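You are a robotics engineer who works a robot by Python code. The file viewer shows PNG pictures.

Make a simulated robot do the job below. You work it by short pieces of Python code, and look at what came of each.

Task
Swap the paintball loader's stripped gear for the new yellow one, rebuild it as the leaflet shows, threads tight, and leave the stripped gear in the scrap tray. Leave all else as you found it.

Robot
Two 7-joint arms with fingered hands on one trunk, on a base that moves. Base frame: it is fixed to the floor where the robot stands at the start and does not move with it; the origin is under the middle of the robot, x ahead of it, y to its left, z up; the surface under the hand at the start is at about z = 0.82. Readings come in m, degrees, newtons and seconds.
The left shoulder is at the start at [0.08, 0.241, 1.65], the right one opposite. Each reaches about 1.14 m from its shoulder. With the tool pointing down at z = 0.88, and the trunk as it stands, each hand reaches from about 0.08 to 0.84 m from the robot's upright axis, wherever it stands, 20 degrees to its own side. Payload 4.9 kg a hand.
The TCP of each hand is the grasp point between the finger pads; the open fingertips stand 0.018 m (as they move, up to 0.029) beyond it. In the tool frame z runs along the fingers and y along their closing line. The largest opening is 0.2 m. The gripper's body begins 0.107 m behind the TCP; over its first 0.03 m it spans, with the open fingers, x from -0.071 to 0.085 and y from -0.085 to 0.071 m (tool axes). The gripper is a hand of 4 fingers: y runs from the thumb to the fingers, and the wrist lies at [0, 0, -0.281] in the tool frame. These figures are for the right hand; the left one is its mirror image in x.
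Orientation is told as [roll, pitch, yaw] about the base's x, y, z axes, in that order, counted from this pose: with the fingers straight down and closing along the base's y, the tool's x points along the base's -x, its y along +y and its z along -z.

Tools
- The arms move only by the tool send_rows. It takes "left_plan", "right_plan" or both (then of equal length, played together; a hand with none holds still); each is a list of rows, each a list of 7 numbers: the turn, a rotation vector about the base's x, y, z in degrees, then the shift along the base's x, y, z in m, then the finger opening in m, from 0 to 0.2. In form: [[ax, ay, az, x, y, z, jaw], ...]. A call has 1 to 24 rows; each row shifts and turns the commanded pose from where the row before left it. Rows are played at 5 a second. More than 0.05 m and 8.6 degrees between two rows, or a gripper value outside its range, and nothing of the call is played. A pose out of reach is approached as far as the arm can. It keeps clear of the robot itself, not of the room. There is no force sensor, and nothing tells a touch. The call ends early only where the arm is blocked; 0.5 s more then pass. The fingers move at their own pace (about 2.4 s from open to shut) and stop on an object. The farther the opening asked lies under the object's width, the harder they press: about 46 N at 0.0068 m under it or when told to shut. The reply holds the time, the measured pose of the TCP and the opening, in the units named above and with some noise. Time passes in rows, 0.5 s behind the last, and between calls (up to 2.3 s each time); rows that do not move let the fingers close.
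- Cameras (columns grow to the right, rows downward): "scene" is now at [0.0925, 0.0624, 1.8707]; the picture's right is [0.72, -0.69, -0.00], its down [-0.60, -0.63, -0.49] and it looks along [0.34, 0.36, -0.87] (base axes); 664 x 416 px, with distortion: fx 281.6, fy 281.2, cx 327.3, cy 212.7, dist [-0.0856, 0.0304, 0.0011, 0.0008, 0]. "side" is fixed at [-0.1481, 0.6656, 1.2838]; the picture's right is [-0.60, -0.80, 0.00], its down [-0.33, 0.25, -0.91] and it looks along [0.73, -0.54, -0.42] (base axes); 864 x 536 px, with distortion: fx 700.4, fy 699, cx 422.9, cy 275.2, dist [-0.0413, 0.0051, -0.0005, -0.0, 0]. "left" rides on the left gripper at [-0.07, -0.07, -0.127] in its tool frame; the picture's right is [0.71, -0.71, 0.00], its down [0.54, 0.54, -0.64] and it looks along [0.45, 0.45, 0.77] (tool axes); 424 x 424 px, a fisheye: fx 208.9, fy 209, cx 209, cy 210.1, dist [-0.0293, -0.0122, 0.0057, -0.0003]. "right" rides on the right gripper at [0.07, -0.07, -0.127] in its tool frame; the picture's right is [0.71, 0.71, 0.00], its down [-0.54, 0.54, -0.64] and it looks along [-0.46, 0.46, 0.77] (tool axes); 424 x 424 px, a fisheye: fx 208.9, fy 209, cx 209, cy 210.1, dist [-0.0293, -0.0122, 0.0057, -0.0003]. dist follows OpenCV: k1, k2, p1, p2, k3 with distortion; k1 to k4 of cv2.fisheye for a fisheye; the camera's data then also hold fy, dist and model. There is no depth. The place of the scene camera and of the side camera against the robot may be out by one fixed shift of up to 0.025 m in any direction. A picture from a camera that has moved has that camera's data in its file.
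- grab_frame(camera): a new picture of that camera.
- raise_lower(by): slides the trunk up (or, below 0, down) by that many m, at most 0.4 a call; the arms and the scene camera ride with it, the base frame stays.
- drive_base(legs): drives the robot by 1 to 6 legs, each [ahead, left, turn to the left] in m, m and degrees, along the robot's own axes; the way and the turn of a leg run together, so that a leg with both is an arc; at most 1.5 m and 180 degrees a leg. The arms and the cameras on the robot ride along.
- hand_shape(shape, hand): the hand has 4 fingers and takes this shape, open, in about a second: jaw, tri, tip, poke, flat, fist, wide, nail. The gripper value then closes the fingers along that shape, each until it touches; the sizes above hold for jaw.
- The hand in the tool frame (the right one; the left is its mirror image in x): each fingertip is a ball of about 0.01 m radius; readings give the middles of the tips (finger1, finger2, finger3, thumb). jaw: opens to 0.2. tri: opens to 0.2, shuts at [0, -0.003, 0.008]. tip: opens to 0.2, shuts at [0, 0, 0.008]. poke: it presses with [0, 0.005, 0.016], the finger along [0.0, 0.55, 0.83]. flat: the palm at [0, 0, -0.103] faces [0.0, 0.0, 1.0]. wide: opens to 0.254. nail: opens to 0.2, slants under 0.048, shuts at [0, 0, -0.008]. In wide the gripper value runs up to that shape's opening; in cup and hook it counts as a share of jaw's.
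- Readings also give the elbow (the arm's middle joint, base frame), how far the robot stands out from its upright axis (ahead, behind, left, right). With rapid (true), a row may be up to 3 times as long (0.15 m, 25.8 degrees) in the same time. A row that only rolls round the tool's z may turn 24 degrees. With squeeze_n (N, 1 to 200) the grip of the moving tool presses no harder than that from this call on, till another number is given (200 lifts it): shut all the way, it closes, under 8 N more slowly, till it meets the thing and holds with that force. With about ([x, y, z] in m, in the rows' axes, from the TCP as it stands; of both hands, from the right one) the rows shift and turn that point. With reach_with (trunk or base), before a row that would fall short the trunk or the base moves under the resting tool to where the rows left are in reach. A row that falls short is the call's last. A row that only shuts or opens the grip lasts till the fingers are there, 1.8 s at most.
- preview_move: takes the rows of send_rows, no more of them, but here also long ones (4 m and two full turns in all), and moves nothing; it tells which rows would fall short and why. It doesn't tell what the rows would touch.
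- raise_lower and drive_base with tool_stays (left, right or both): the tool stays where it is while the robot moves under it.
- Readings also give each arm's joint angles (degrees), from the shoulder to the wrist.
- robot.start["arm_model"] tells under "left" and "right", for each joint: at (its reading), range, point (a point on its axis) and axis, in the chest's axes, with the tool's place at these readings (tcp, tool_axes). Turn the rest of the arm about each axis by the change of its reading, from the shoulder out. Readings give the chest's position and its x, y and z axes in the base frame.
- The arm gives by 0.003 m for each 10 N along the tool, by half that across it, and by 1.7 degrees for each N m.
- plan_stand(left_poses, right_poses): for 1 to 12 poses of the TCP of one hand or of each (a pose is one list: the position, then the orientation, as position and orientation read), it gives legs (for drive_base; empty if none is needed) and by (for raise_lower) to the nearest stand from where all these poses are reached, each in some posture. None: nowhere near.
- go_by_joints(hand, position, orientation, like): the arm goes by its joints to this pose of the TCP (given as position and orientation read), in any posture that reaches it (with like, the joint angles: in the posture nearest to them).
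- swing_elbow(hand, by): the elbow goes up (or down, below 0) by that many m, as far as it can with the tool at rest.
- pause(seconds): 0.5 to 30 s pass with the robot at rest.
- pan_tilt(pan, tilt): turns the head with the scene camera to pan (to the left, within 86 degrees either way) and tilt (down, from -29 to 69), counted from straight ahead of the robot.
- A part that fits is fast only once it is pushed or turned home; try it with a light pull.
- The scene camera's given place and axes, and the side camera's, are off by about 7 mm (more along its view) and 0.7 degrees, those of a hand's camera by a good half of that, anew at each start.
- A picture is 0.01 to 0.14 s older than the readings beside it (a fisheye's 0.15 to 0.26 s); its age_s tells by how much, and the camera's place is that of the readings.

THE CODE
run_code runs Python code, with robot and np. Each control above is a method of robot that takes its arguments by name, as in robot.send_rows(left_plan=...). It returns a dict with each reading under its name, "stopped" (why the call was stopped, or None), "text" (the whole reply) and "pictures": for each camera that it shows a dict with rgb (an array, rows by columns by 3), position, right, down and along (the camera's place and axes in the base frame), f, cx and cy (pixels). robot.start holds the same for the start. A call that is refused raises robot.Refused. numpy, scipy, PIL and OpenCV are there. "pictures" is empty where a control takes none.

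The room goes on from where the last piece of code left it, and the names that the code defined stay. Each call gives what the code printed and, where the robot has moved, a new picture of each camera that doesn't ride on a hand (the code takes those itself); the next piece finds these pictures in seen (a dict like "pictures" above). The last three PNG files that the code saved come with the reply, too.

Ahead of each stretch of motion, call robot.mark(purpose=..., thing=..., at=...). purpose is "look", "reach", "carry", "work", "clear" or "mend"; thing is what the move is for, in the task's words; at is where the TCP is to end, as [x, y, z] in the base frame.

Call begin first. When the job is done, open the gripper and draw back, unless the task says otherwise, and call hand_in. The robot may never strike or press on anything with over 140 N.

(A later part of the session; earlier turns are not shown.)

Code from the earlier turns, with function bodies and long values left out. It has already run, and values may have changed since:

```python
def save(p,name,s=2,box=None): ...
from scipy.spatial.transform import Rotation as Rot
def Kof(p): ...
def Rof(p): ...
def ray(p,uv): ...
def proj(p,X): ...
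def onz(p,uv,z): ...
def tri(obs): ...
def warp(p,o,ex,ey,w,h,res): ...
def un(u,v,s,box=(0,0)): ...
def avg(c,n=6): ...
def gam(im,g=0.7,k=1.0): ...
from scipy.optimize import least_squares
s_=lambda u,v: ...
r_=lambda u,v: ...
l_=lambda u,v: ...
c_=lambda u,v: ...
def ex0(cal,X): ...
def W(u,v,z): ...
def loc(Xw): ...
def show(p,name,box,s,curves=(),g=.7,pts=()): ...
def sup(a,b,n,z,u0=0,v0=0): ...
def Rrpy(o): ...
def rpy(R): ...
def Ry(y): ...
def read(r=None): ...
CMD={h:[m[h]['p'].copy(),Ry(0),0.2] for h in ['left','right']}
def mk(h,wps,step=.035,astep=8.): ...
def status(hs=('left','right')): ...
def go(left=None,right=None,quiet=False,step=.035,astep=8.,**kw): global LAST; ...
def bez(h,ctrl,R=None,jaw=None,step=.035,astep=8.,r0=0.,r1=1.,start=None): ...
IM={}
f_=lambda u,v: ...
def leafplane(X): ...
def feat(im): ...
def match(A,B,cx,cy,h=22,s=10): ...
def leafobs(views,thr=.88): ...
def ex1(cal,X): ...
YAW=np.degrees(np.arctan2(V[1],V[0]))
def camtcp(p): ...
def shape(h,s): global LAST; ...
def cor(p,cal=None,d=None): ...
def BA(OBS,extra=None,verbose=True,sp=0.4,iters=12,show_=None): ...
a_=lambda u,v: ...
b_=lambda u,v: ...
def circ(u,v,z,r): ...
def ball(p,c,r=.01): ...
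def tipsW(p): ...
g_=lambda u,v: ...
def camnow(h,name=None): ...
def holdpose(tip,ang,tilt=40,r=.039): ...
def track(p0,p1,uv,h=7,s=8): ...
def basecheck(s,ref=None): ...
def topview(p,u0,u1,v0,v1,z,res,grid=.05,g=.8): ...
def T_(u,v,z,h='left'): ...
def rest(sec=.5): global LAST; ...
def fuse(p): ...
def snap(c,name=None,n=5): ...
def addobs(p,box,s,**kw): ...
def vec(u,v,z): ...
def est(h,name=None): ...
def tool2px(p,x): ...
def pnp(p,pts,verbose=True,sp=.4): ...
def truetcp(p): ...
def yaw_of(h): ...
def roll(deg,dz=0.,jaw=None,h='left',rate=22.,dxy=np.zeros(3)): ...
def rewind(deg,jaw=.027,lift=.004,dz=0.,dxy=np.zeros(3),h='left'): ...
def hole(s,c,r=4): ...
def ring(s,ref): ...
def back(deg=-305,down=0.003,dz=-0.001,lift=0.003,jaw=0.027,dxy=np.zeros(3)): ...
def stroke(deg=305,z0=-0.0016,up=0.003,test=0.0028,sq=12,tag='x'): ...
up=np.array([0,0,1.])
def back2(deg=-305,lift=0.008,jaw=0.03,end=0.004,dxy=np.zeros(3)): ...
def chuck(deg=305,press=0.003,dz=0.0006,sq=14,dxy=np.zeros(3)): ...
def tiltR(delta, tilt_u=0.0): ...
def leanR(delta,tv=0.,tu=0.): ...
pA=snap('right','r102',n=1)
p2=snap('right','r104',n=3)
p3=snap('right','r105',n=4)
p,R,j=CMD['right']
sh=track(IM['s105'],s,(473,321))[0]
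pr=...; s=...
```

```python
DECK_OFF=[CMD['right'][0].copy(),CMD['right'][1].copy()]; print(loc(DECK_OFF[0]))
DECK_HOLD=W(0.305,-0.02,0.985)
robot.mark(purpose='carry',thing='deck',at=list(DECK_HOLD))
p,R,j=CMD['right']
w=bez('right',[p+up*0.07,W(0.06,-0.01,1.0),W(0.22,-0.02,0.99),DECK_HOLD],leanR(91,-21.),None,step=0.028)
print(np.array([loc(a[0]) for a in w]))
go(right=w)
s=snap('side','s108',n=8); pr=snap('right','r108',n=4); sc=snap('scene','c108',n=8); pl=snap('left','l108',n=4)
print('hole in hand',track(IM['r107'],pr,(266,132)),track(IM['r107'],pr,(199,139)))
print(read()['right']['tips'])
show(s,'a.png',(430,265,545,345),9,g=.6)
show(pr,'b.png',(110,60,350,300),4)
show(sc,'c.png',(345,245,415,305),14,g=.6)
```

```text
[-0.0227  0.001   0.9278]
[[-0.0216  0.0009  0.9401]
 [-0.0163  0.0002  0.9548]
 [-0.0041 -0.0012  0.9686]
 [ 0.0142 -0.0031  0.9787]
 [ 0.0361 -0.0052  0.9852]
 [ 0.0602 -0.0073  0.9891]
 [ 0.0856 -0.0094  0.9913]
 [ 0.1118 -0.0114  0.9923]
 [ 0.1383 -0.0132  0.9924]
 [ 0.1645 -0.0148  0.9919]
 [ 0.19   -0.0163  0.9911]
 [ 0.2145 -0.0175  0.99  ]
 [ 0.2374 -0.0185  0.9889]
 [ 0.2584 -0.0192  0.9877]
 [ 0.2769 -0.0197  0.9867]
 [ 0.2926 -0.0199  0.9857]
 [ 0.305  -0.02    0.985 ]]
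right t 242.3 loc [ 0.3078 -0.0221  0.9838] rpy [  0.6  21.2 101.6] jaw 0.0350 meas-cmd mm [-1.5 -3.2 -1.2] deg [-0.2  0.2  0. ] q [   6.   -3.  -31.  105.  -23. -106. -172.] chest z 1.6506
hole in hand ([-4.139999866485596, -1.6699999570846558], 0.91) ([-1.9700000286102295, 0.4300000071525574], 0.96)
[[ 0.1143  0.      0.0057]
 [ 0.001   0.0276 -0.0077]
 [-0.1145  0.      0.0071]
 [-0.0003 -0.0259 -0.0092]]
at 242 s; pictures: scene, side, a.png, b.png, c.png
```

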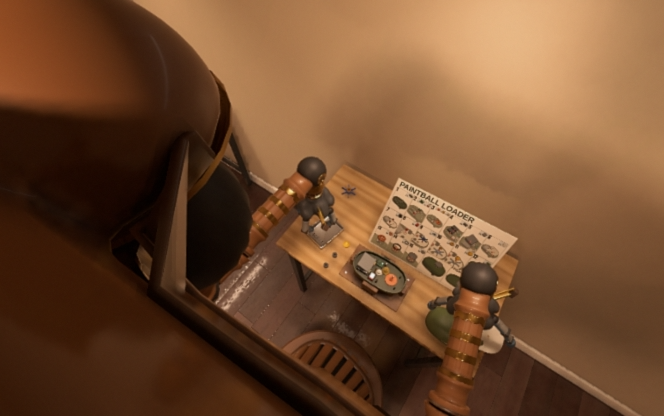

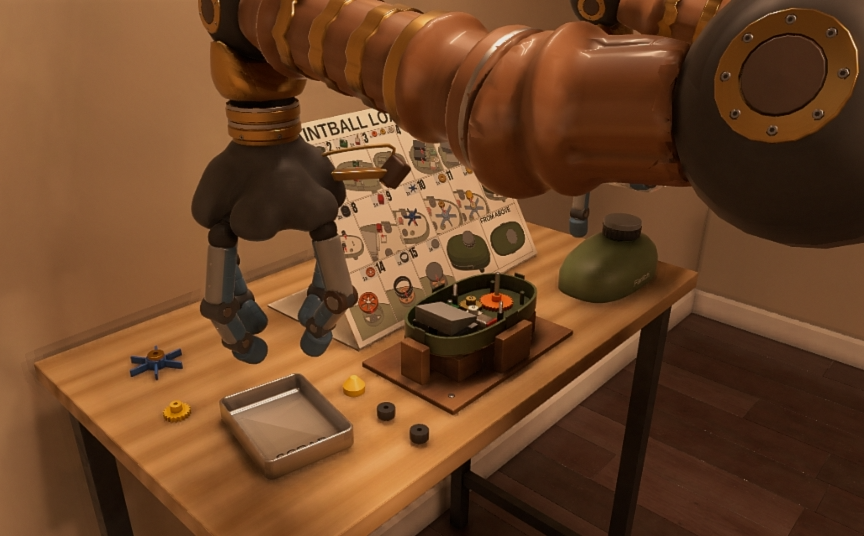

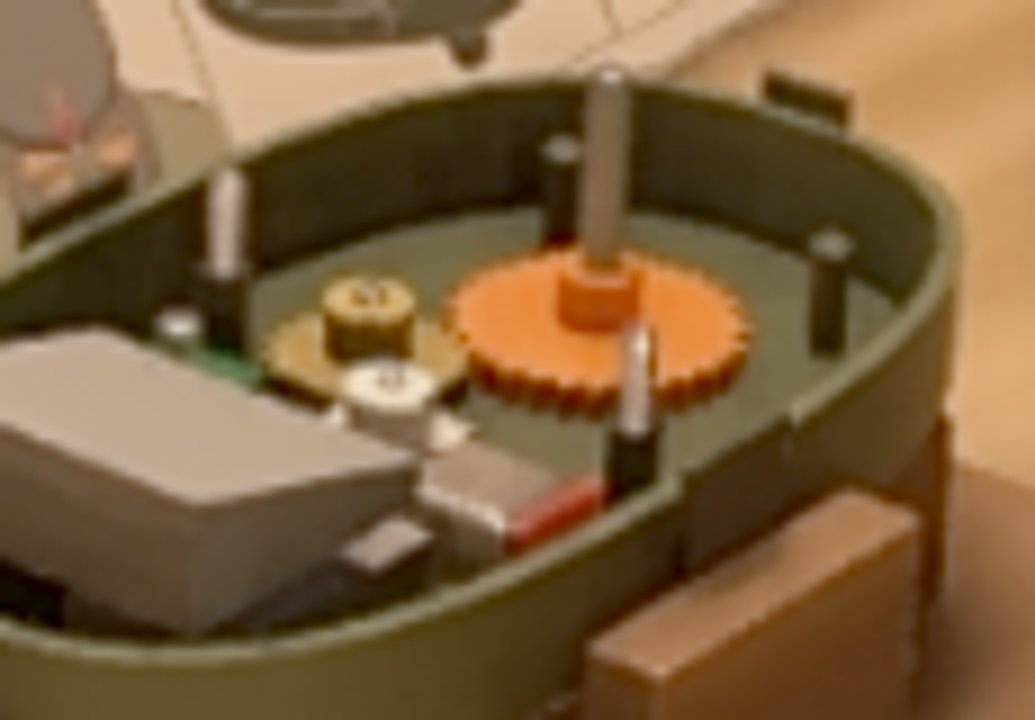

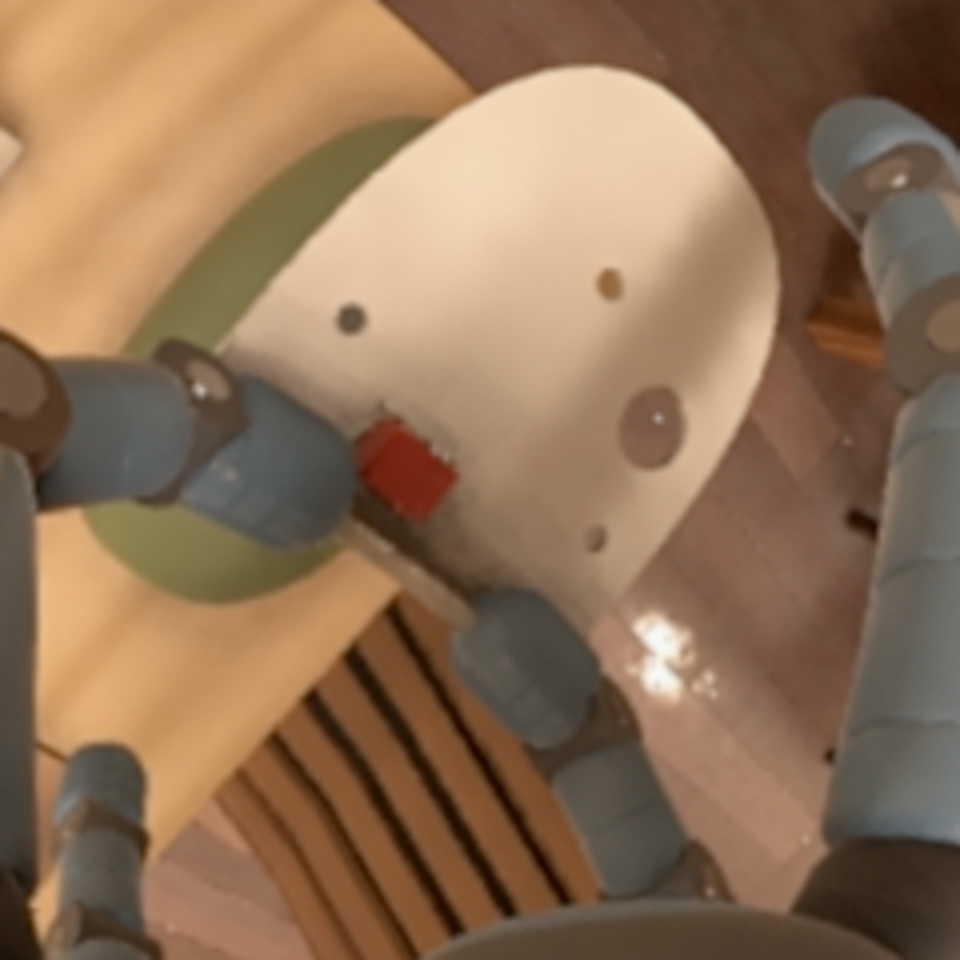

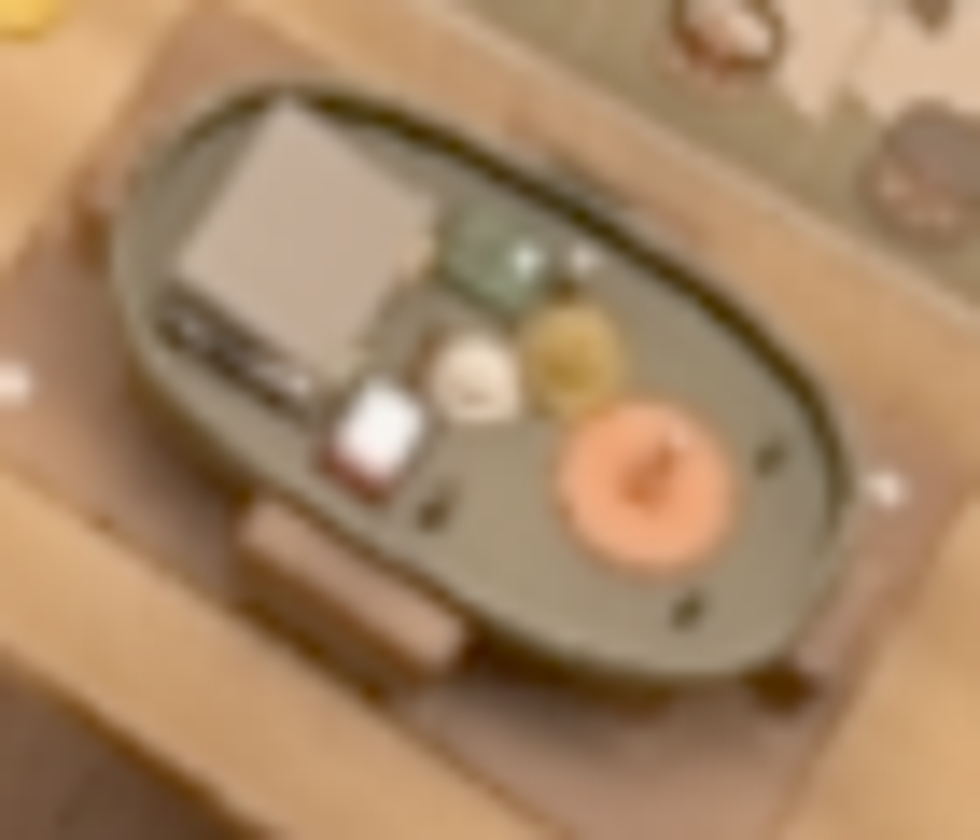

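```python
DM=dict(SB=np.array([0.0094,0.036,0.]),SF=np.array([0.0094,-0.036,0.]),SH=np.array([0.0506,0.,0.]),BH=np.array([0.0364,-0.030,0.]),RED=np.array([-0.007,0.012,0.0112]))
def blob(p,c,r=6,mode='dark'):
    im=p['rgb'].astype(np.float32); c=np.array(c,float)
    for i in range(4):
        x0,y0=int(round(c[0])),int(round(c[1])); w=im[y0-r:y0+r+1,x0-r:x0+r+1]; yy,xx=np.mgrid[y0-r:y0+r+1,x0-r:x0+r+1]
        rr=np.hypot(xx-c[0],yy-c[1]); ringm=(rr>r-1.5)&(rr<r+.5)
        if mode=='red': f=w[...,0]/(w[...,1]+w[...,2]+10); d=f-np.median(f[ringm])
        else:
            A=np.c_[np.ones(ringm.sum()),xx[ringm],yy[ringm]]; g=w[...,1]+w[...,2]; co=np.linalg.lstsq(A,g[ringm],rcond=None)[0]; d=co[0]+co[1]*xx+co[2]*yy-g
        d=np.where(rr<r-.5,d,0); m=np.percentile(d[d>0],85) if (d>0).any() else 1; ww=np.clip(d/m-.3,0,.35)
        c=np.array([(ww*xx).sum(),(ww*yy).sum()])/ww.sum()
    return c
AX=np.array([vec(1,0,0),vec(0,1,0),[0,0,1.]]).T   # loader axes in base frame
def deckW(x,P): return W(*x[:3])+ (AX@Rot.from_rotvec(x[3:],degrees=True).as_matrix()@np.atleast_2d(P).T).T
def deckfit(p,obs,x0=None,pin=True):
    q=cor(p); a,R=camtcp(p)
    if x0 is None: la=loc(a); x0=np.array([la[0]+0.0215,la[1],la[2]-0.004,0,0,0.])
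    def f(x):
        r=[(proj(q,deckW(x,DM[k])[0])-uv)/(.6 if k=='RED' else .35) for k,uv in obs.items()]
        if pin: r.append((R.T@(deckW(x,np.array([-0.022,0,0.0085]))[0]-a)-PIN0)/np.array([.001,.001,.0015]))
        return np.concatenate(r)
    s=least_squares(f,x0,x_scale=[.001]*3+[1]*3); x=s.x
    rel=Rot.from_matrix(R.T@AX@Rot.from_rotvec(x[3:],degrees=True).as_matrix())
    return x,rel,np.abs(s.fun).round(1),R.T@(deckW(x,np.array([-0.022,0,0.0085]))[0]-a)
PIN0=np.array([0,0,-0.0045])
U4=lambda u,v:np.array(un(u,v,4,(110,60)))
G={'r100':dict(SB=U4(367,314),SF=U4(620,547),SH=U4(666,288),BH=U4(693,438),RED=U4(415,478)),
   'r101':dict(SB=U4(364,316),SF=U4(612,546),SH=U4(648,286),BH=U4(679,434),RED=U4(412,477)),
   'r107':dict(SB=U4(359,317),SF=U4(598,544),SH=U4(624,290),BH=U4(662,436),RED=U4(410,476)),
   'r108':dict(SB=U4(351,319),SF=U4(596,539),SH=U4(610,284),BH=U4(652,428),RED=U4(406,472))}
def deckobs(p,g):
    return {k:(blob(p,uv,15 if k=='BH' else 7) if k!='RED' else blob(p,uv,17,'red')) for k,uv in g.items()}
for k,g in G.items():
    o=g if k in('r100','r101') else deckobs(IM[k],g)
    x,rel,res,pin=deckfit(IM[k],o); print(k,'pose',x.round(4),'rel',rel.as_euler('yxz',degrees=True).round(1),'pin',(pin*1e3).round(1),'res',res)
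    G[k]=o
```

```text
r100 pose [-0.0002  0.0003  0.889   0.769  -0.2947  1.2168] rel [-169.2   -0.9  179.7] pin [-0.4 -1.2 -5.4] res [1.5 1.4 0.5 1.8 2.7 0.5 2.5 1.  0.9 2.9 0.4 1.2 0.6]
r101 pose [-0.0012 -0.0004  0.8953  0.4484  5.0424  1.1045] rel [-164.    -0.7  179.8] pin [-0.6 -1.  -5.4] res [0.5 1.5 0.4 2.  2.4 1.  2.4 1.1 0.2 2.3 0.6 1.  0.6]
r107 pose [-0.0022 -0.      0.9219  0.1888  2.7045  0.6244] rel [-158.1   -0.4 -179.5] pin [-1.4 -0.9 -4.5] res [0.1 1.1 0.1 0.6 0.9 1.  0.9 0.1 0.8 1.3 1.4 0.9 0. ]
r108 pose [ 0.3253 -0.0216  0.9778 -1.2463  3.7757  1.8371] rel [-155.1    0.3  179. ] pin [-1.2 -0.9 -4.1] res [0.5 1.2 0.1 0.5 0.8 1.2 1.1 0.3 1.3 1.2 1.2 0.9 0.3]
at 242 s; pictures: none, as the robot has not moved
```

```python
S9=lambda u,v:np.array(un(u,v,9,(430,265))); C14=lambda u,v:np.array(un(u,v,14,(345,245)))
qs,qc=cor(IM['s108']),cor(IM['c108'])
for nm,a,b in [('yellow hub',S9(369,293),C14(575,360)),('white hub',S9(390,378),C14(478,378)),('orange top',S9(597,320),C14(645,483)),('stud B top',S9(230,172),C14(583,256)),('cap',S9(178,320),C14(526,258)),('post B',S9(563,150),C14(772,452)),('post F',S9(830,243),C14(690,606))]:
    r=tri([(qs,a),(qc,b)]); print(nm,loc(r[0]),r[1])
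for z in (0.870,0.874,0.878): print(z,'orange',loc(onz(qs,S9(597,320),z)),'hub top',loc(onz(qs,S9(599,275),z+0.007)))
show(IM['s108'],'a.png',(160,392,196,428),24,g=.7)
show(IM['s108'],'b.png',(450,285,500,325),20,g=.6)
```

```text
yellow hub [0.0168 0.0152 0.8836] [0.0013, 0.0013]
white hub [-0.0012 -0.0034  0.8833] [0.0013, 0.0013]
orange top [ 0.0485 -0.0002  0.8735] [0.0001, 0.0001]
stud B top [0.0052 0.0328 0.9014] [0.0006, 0.0006]
cap [-0.0073  0.0313  0.883 ] [0.0005, 0.0005]
post B [0.0704 0.0223 0.8856] [0.0011, 0.0011]
post F [ 0.0729 -0.0245  0.885 ] [0.001, 0.001]
0.87 orange [0.0542 0.0039 0.87  ] hub top [0.0548 0.0043 0.877 ]
0.874 orange [ 0.0478 -0.0009  0.874 ] hub top [ 0.0483 -0.0005  0.881 ]
0.878 orange [ 0.0414 -0.0056  0.878 ] hub top [ 0.0417 -0.0053  0.885 ]
at 242 s; pictures: a.png, b.png
```

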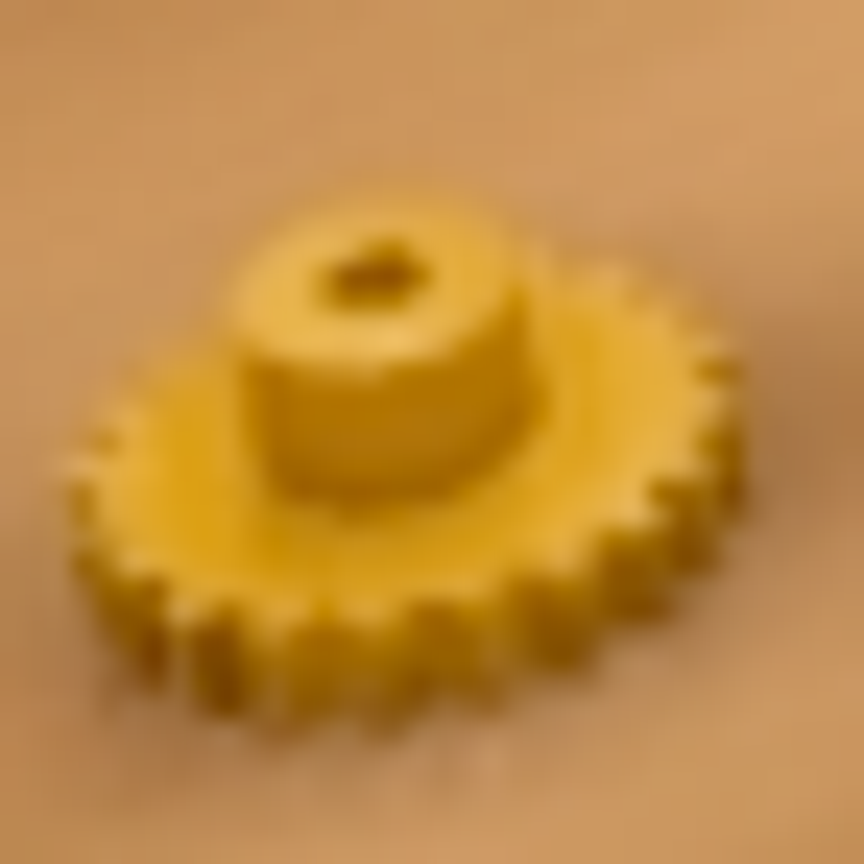

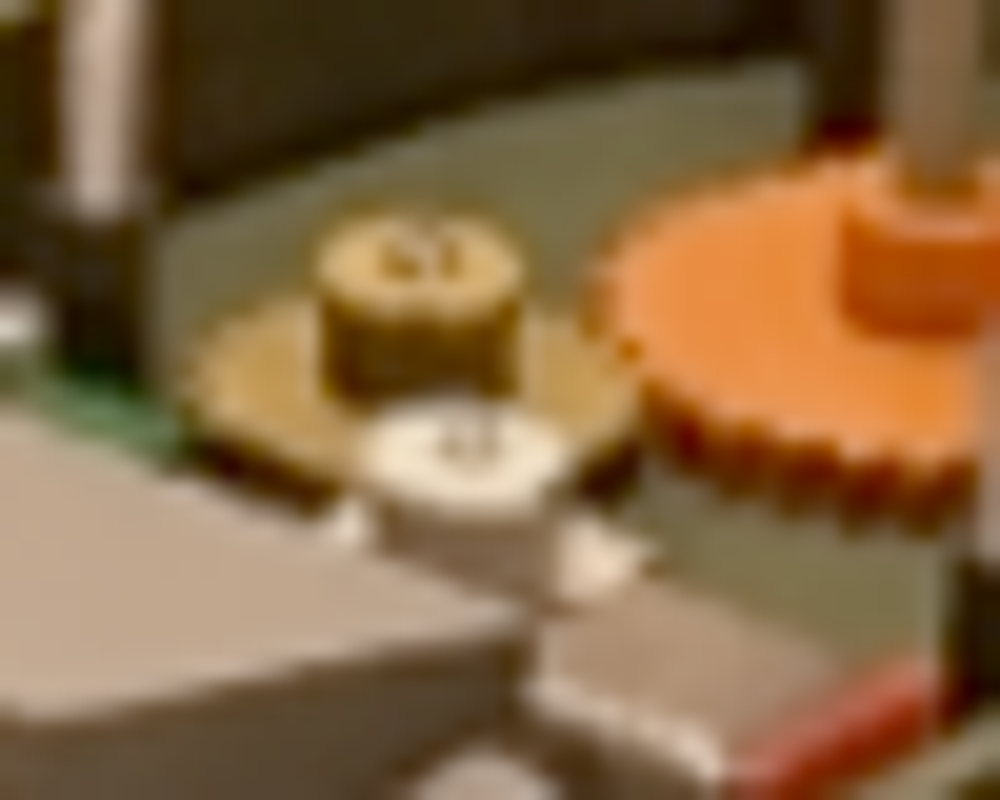

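```python
GO=np.array([0.019,0.0165])
def leanL(delta,lam): # yaw YAW+delta; the +x spare finger goes down by lam degrees, about the pinch axis
    R0=Ry(YAW+delta); return R0@Rot.from_rotvec([0,-lam,0],degrees=True).as_matrix()
RG=leanL(8,19.)
print('axes',[np.round(AX.T@RG[:,i],3) for i in range(3)])
hov=T_(GO[0],GO[1],0.925)
pv=robot.preview_move(left_plan=mk('left',[(hov+up*0.04,RG,0.024,4),(hov-up*0.044,RG,0.024,2),(T_(-0.2,0.05,0.97),leanL(-40,19),0.024,3),(T_(-0.333,0.149,0.838),leanL(-90,19),0.024,3)])[0]); print(pv['text'][:300])
```

```text
axes [array([ 0.132, -0.936, -0.326]), array([-0.99 , -0.139,  0.   ]), array([-0.045,  0.322, -0.946])]
every row is in reach
left fingertips at the last pose, as now bent (base frame): [[0.544, 0.479, 0.839], [0.572, 0.517, 0.828], [0.532, 0.544, 0.816], [0.504, 0.505, 0.828]]
at 242 s; pictures: scene, side
```

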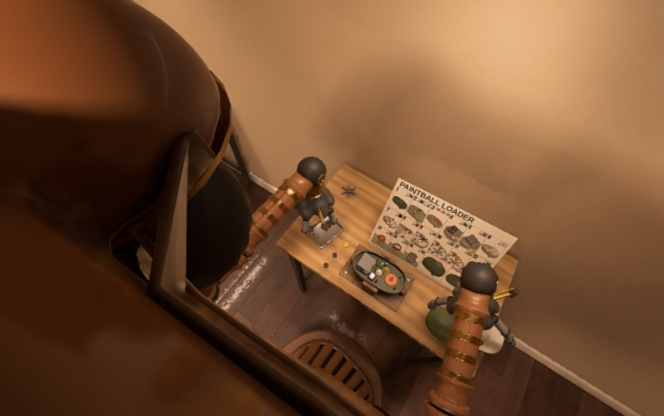

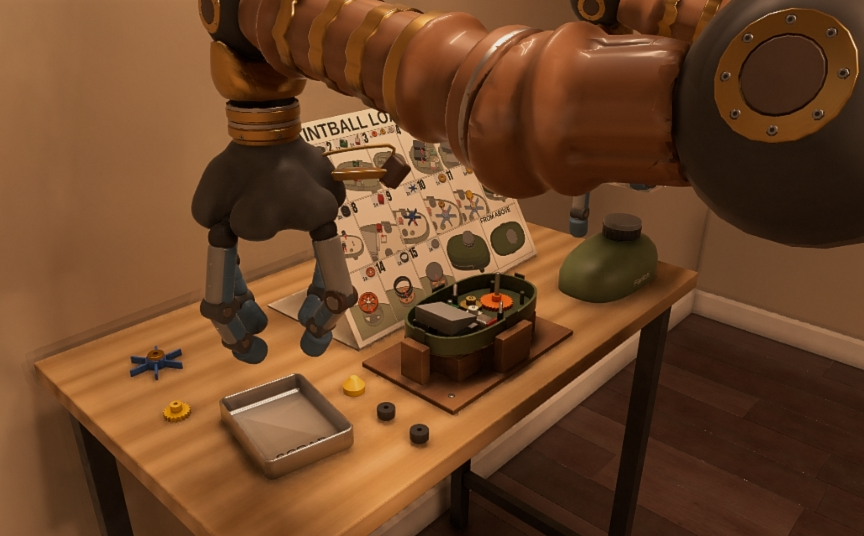

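```python
robot.mark(purpose='reach',thing='stripped gear',at=list(W(GO[0],GO[1],0.882)))
shape('left','nail'); CMD['left'][2]=0.2
w=bez('left',[T_(-0.12,0.0,1.0),T_(GO[0],GO[1],0.99),hov],RG,None,step=0.035,r1=0.85)
w=[(a[0],a[1],0.022,1) for a in w]; print(len(w))
go(left=w+[(None,None,None,1)],squeeze_n=200)
s=snap('side','s109',n=6); pl=snap('left','l109',n=6); pr=snap('right','r109',n=4)
print(read()['left']['tips'])
def deckstate(name,ref):
    G[name]=deckobs(IM[name],G[ref]); x,rel,res,pin=deckfit(IM[name],G[name]); print(name,'t',read()['t'],'deck pose',x.round(4),'rel',rel.as_euler('yxz',degrees=True).round(1),'pin',(pin*1e3).round(1),'res',res.max()); return x
deckstate('r109','r108')
show(s,'a.png',(380,200,600,380),5)
show(pl,'b.png',(120,90,300,270),6,curves=[circ(GO[0],GO[1],0.882,0.0063),circ(GO[0],GO[1],0.873,0.0135)])
```

```text
[[-0.1351  0.0006 -0.0049]
 [ 0.0006  0.1077  0.0086]
 [ 0.1359  0.0002 -0.0055]
 [ 0.0006 -0.1095  0.0081]] 0.1882
17
left t 247.4 loc [0.0196 0.018  0.921 ] rpy [ -0.1 -19.2  18.4] jaw 0.0222 meas-cmd mm [ 0.5 -2.6 -3.5] deg [-0.  -0.2 -0.1] q [-26. -16.   3. 109. -12. -79. 133.] chest z 1.6494
[[-0.1431 -0.0001 -0.0119]
 [ 0.0004  0.0207 -0.0071]
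 [ 0.1408 -0.0006 -0.0082]
 [ 0.0002 -0.0208 -0.0077]]
r109 t 247.4 deck pose [ 0.3236 -0.0222  0.9766 -1.7081 10.5825  1.1327] rel [-148.3    0.9  179.4] pin [-1.4 -1.  -4.9] res 1.7
at 247 s; pictures: scene, side, a.png, b.png
```

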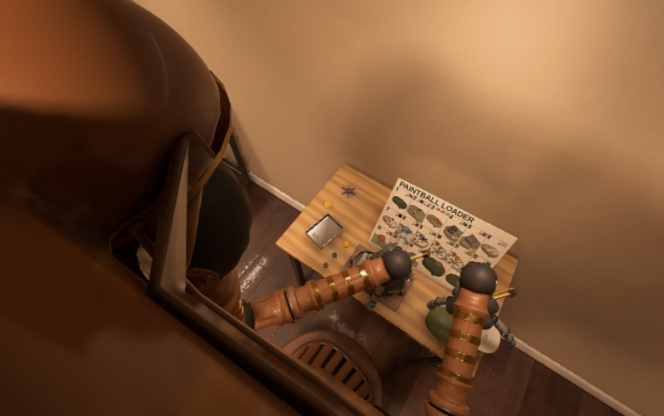

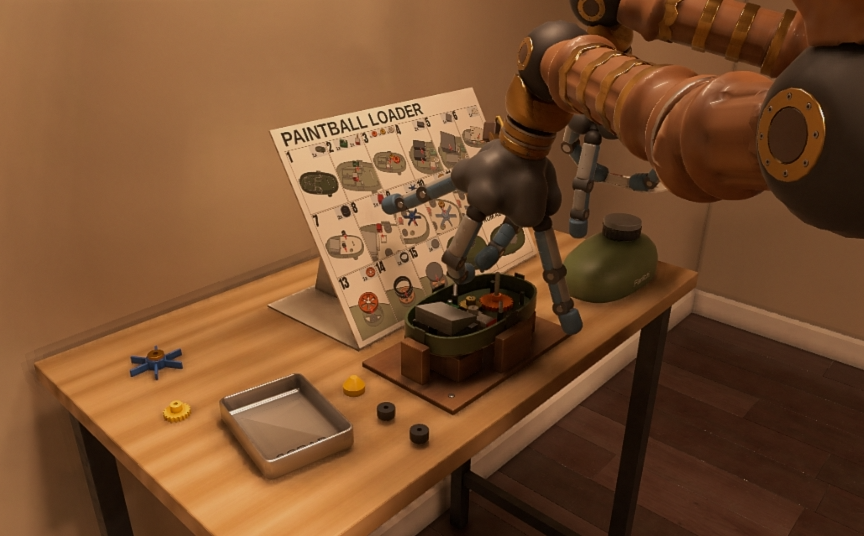

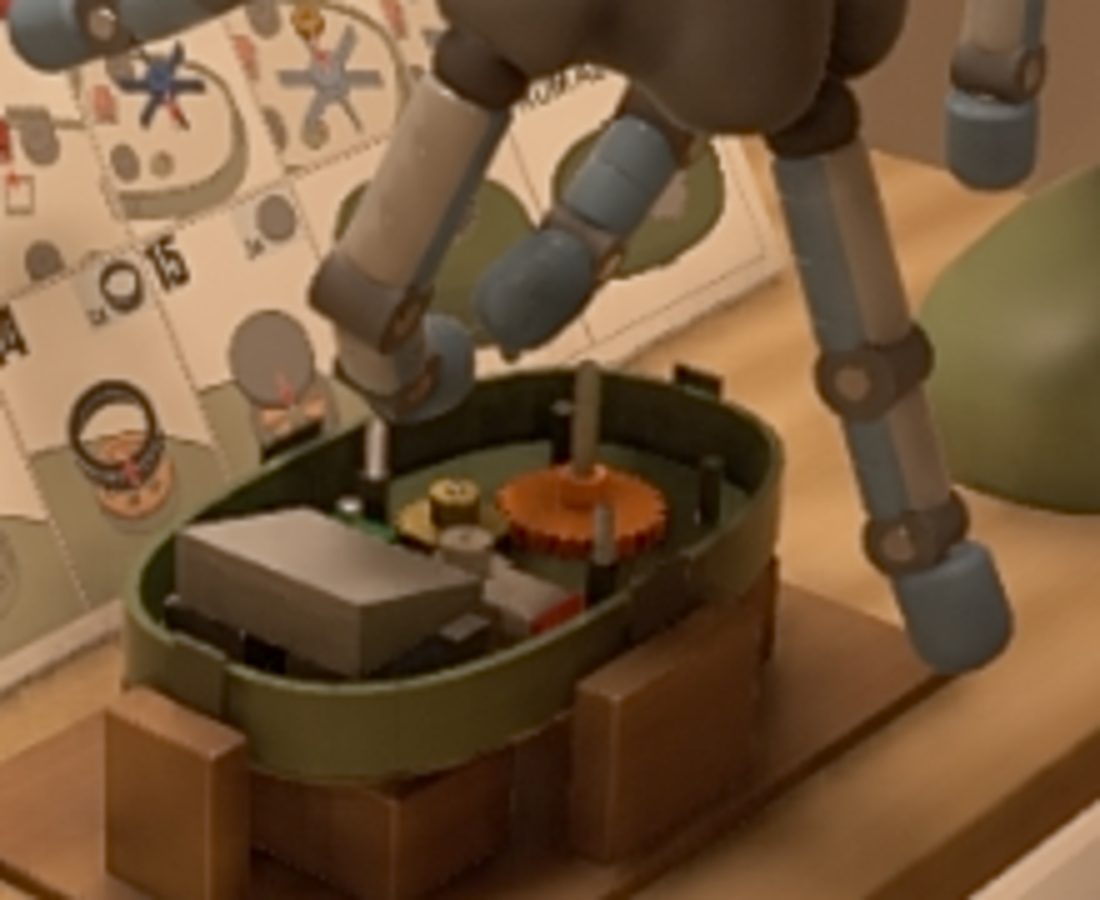

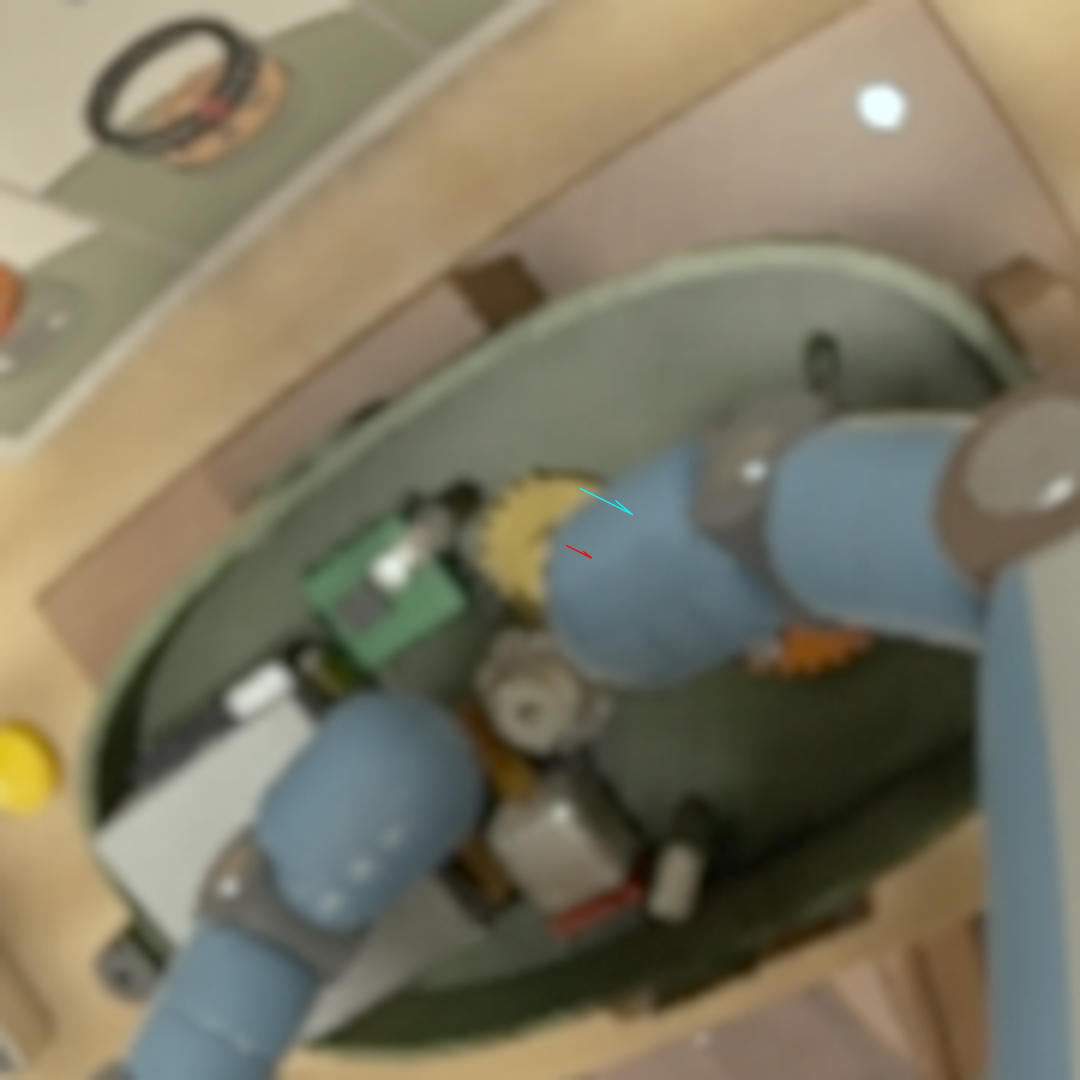

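```python
def circ(u,v,z,r,n=48): return np.array([W(u+r*np.cos(a),v+r*np.sin(a),z) for a in np.linspace(0,2*np.pi,n+1)])
show(IM['s93'],'c.png',(550,195,670,310),8,curves=[circ(0.3473,-0.018,0.9124,0.025)]) if False else None
show(IM['s94'],'c.png',(550,195,670,310),8,curves=[circ(0.3473,-0.018,0.9124,0.025)])
L6=lambda u,v:np.array(un(u,v,6,(120,90))); ql=cor(IM['l109']); qs=cor(IM['s108'])
a,R=camtcp(IM['l109']); print('tcp',loc(a))
for nm,x1,x2 in [('white hub',L6(528,712),S9(390,378)),('stud F top',L6(672,905),S9(637,325)),('cap',L6(393,570),S9(178,320)),('post B',L6(822,372),S9(563,150)),('stud B top',L6(425,532),S9(230,172))]:
    r=tri([(ql,x1),(qs,x2)]); print(nm,loc(r[0]),r[1])
for z in (0.880,0.882,0.884): print(z,'yellow by side',loc(onz(qs,S9(369,293),z)),'white',loc(onz(qs,S9(390,378),z)))
show(IM['l109'],'b.png',(170,140,260,250),10,curves=[circ(GO[0],GO[1],0.882,0.0063),circ(GO[0],GO[1],0.873,0.0135)])
```

```text
tcp [0.0202 0.0169 0.9208]
white hub [ 0.0004 -0.0001  0.8822] [0.0004, 0.0004]
stud F top [ 0.0096 -0.0359  0.8994] [0.0001, 0.0001]
cap [-0.0055  0.0334  0.8818] [0.0002, 0.0002]
post B [0.0727 0.025  0.8845] [0.0003, 0.0003]
stud B top [0.0108 0.0374 0.8981] [0.0006, 0.0006]
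0.88 yellow by side [0.0225 0.0214 0.88  ] white [0.0038 0.0022 0.88  ]
0.882 yellow by side [0.0194 0.0189 0.882 ] white [ 0.0008 -0.0002  0.882 ]
0.884 yellow by side [0.0163 0.0164 0.884 ] white [-0.0022 -0.0027  0.884 ]
at 247 s; pictures: c.png, b.png
```

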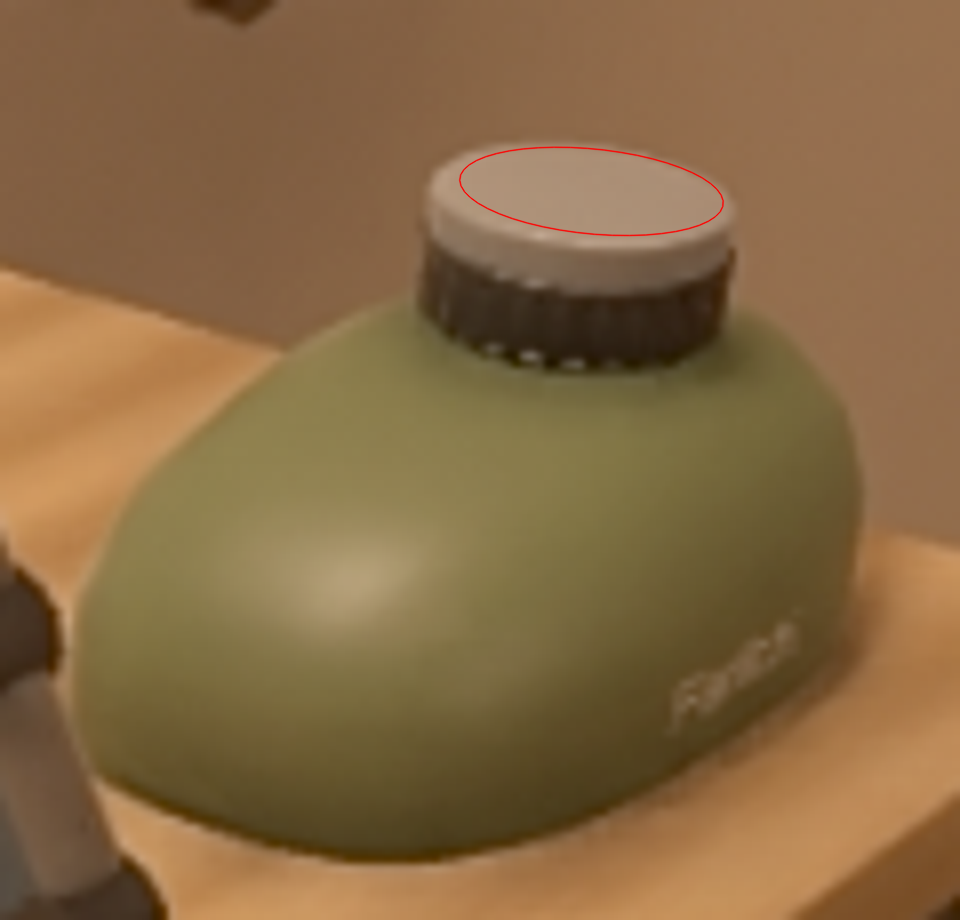

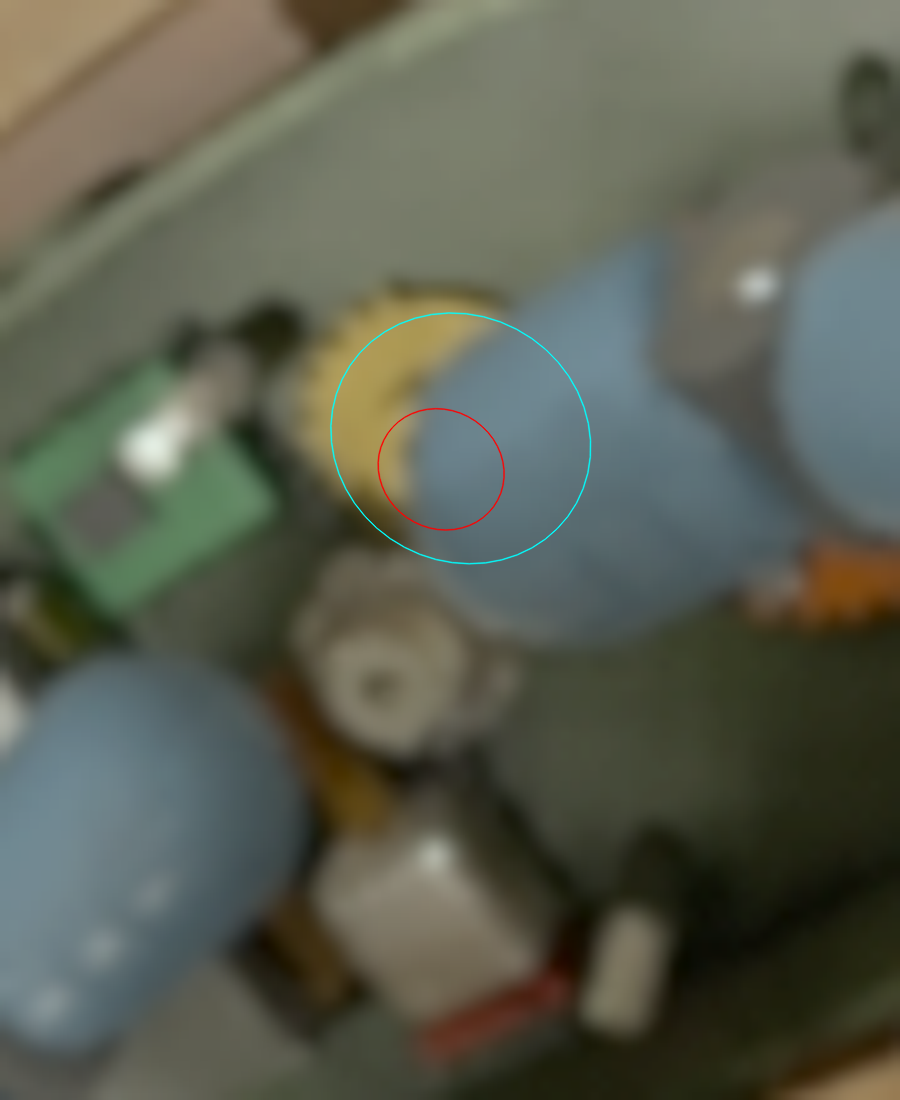

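```python
pl=IM['l109']; a,R=camtcp(pl); q0=dict(pl); q0['d']=np.zeros(6); ql=cor(q0)
def ontool(q,uv,x0,a,R):
    d=ray(q,np.array(uv,float)); o=q['position']; n=R[:,0]; tt=(x0-(o-a)@n)/(d@n); return (R.T@(o+tt*d-a)).round(4)
print('thumb dj',ontool(ql,L6(745,487),-0.0105,a,R),'f2 dj',ontool(ql,L6(233,885),-0.0105,a,R),'thumb mj',ontool(ql,L6(1030,470),-0.012,a,R))
qs=cor(IM['s109']); S5=lambda u,v:np.array(un(u,v,5,(380,200)))
print('side f2 dj',ontool(qs,S5(422,383),0.0105,a,R),'f2 mj',ontool(qs,S5(405,320),0.012,a,R),'thumb dj',ontool(qs,S5(610,260),0.0105,a,R))
print(pl['rd']['tips'])
print('ramp edge',[loc(onz(ql,L6(u,v),0.893)) for u,v in [(300,703),(485,922)]])
```

```text
thumb dj [-0.0105 -0.0461 -0.02  ] f2 dj [-0.0105  0.0442 -0.018 ] thumb mj [-0.012  -0.0721 -0.0499]
side f2 dj [ 0.0105  0.048  -0.0183] f2 mj [ 0.012   0.0757 -0.0502] thumb dj [ 0.0105 -0.0436 -0.0188]
[[-0.1431 -0.0001 -0.0119]
 [ 0.0004  0.0207 -0.0071]
 [ 0.1408 -0.0006 -0.0082]
 [ 0.0002 -0.0208 -0.0077]]
ramp edge [array([-0.0291,  0.024 ,  0.893 ]), array([-0.0259, -0.0273,  0.893 ])]
at 247 s; pictures: none, as the robot has not moved
```

```python
print([ (j['at'],j['range']) for j in robot.start['arm_model']['right']['joints']] if 'joints' in robot.start['arm_model']['right'] else robot.start['arm_model']['right'].keys())
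def gearR(delta,lam=19.,beta=5.):
    R0=Ry(YAW+delta); ax=R0[:,0]
    Rb=Rot.from_rotvec(ax*beta,degrees=True).as_matrix()@R0
    if Rb[2,1]<0: Rb=Rot.from_rotvec(-ax*beta,degrees=True).as_matrix()@R0
    return Rb@Rot.from_rotvec([0,-lam,0],degrees=True).as_matrix()
RG=gearR(4); print([np.round(AX.T@RG[:,i],3) for i in range(3)])
GO=np.array([0.0192,0.019])
DECK_REST=W(0.304,-0.018,0.9235)
wr=[(W(0.305,-0.019,0.96),leanR(91,-19.),None,1),(W(0.304,-0.018,0.938),leanR(91,-17.),None,2),(DECK_REST,leanR(91,-11.),None,4)]
print(robot.preview_move(right_plan=mk('right',wr)[0])['text'][:200])
m=read(); offL=m['left']['p']-CMD['left'][0]; print(AX.T@offL, loc(CMD['left'][0]))
```

```text
dict_keys(['at', 'range', 'point', 'axis', 'slides', 'tcp', 'tool_axes'])
[array([ 0.038, -0.945, -0.324]), array([-0.994, -0.069,  0.087]), array([-0.105,  0.319, -0.942])]
every row is in reach
right fingertips at the last pose, as now bent (base frame): [[0.51, -0.257, 0.94], [0.461, -0.148, 0.931], [0.465, -0.034, 0.895], [0.513, -0.138, 0.932]]
[ 0.0026 -0.     -0.0035] [0.017  0.018  0.9245]
at 247 s; pictures: scene, side
```

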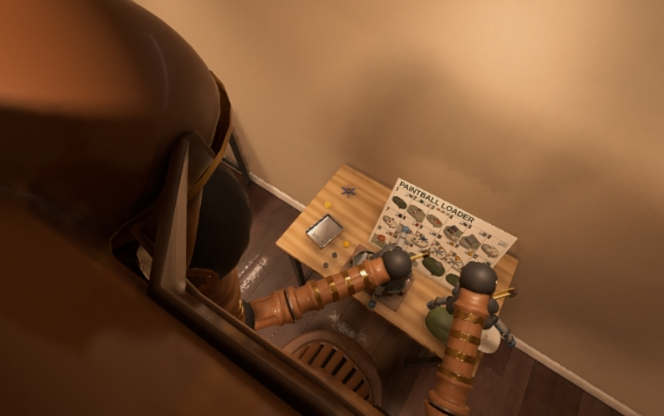

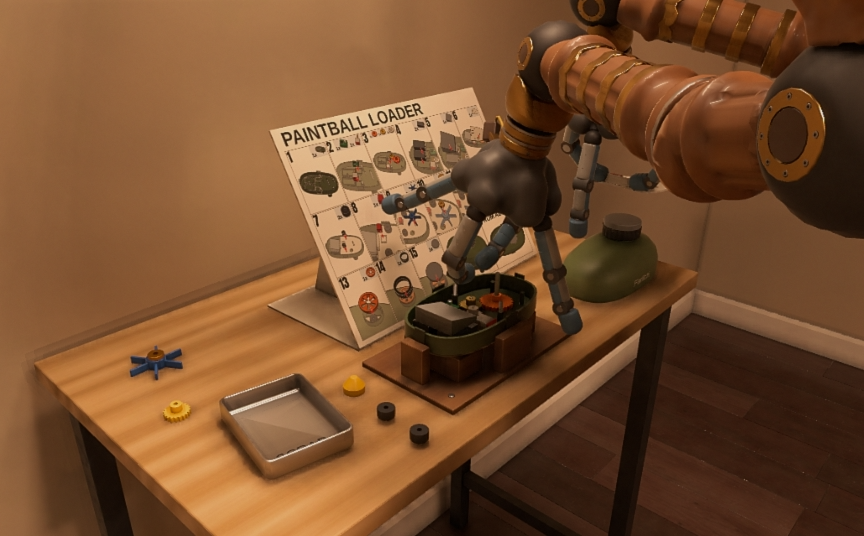

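```python
print(robot.start['arm_model']['right']['range'],robot.start['arm_model']['left']['range'])
t1=W(0.0162,0.0197,0.8945)
go(left=[(t1+up*0.02,RG,0.019,2),(t1,RG,0.019,4)],right=wr)
s=snap('side','s110',n=6); pl=snap('left','l110',n=6); pr=snap('right','r110',n=4)
print(read()['left']['tips']); basecheck(s,IM['s109']); print('shell',track(IM['s109'],s,(630,278)))
show(s,'a.png',(380,200,700,380),3.5)
show(pl,'b.png',(150,130,270,250),8,curves=[circ(GO[0],GO[1],0.882,0.0063),circ(GO[0],GO[1],0.873,0.0135)])
show(pr,'c.png',(110,60,350,300),4)
a,R=camtcp(pl); print(loc(a))
```

```text
[[-107.0, 107.0], [-66.0, 124.0], [-147.0, 147.0], [2.0, 147.0], [-164.0, 164.0], [-115.0, 115.0], [-172.0, 172.0]] [[-107.0, 107.0], [-66.0, 124.0], [-147.0, 147.0], [2.0, 147.0], [-164.0, 164.0], [-115.0, 115.0], [-172.0, 172.0]]
left t 249.9 loc [0.0172 0.019  0.8913] rpy [  5.4 -19.2  12.7] jaw 0.0192 meas-cmd mm [-0.6 -1.1 -3.2] deg [ 0.2 -0.2  0. ] q [-28. -15.   2. 104. -16. -77. 131.] chest z 1.6497
right t 249.9 loc [ 0.307  -0.0194  0.9224] rpy [  0.3  11.  101.5] jaw 0.0350 meas-cmd mm [-0.8 -3.2 -1.1] deg [-0.   0.1  0. ] q [ -18.   -4.   -2.  100.  -11.  -97. -172.] chest z 1.6497
[[-0.1444  0.     -0.0118]
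 [ 0.0001  0.0186 -0.008 ]
 [ 0.1461  0.     -0.0135]
 [ 0.0002 -0.0191 -0.008 ]]
base px shift: cover corner ([-0.05000000074505806, 0.09000000357627869], 0.99) left cover corner ([0.0, 0.009999999776482582], 1.0) tab ([0.18000000715255737, -0.09000000357627869], 0.94)
shell ([0.019999999552965164, -0.009999999776482582], 0.98)
[0.0174 0.0178 0.8914]
at 250 s; pictures: scene, side, a.png, b.png, c.png
```

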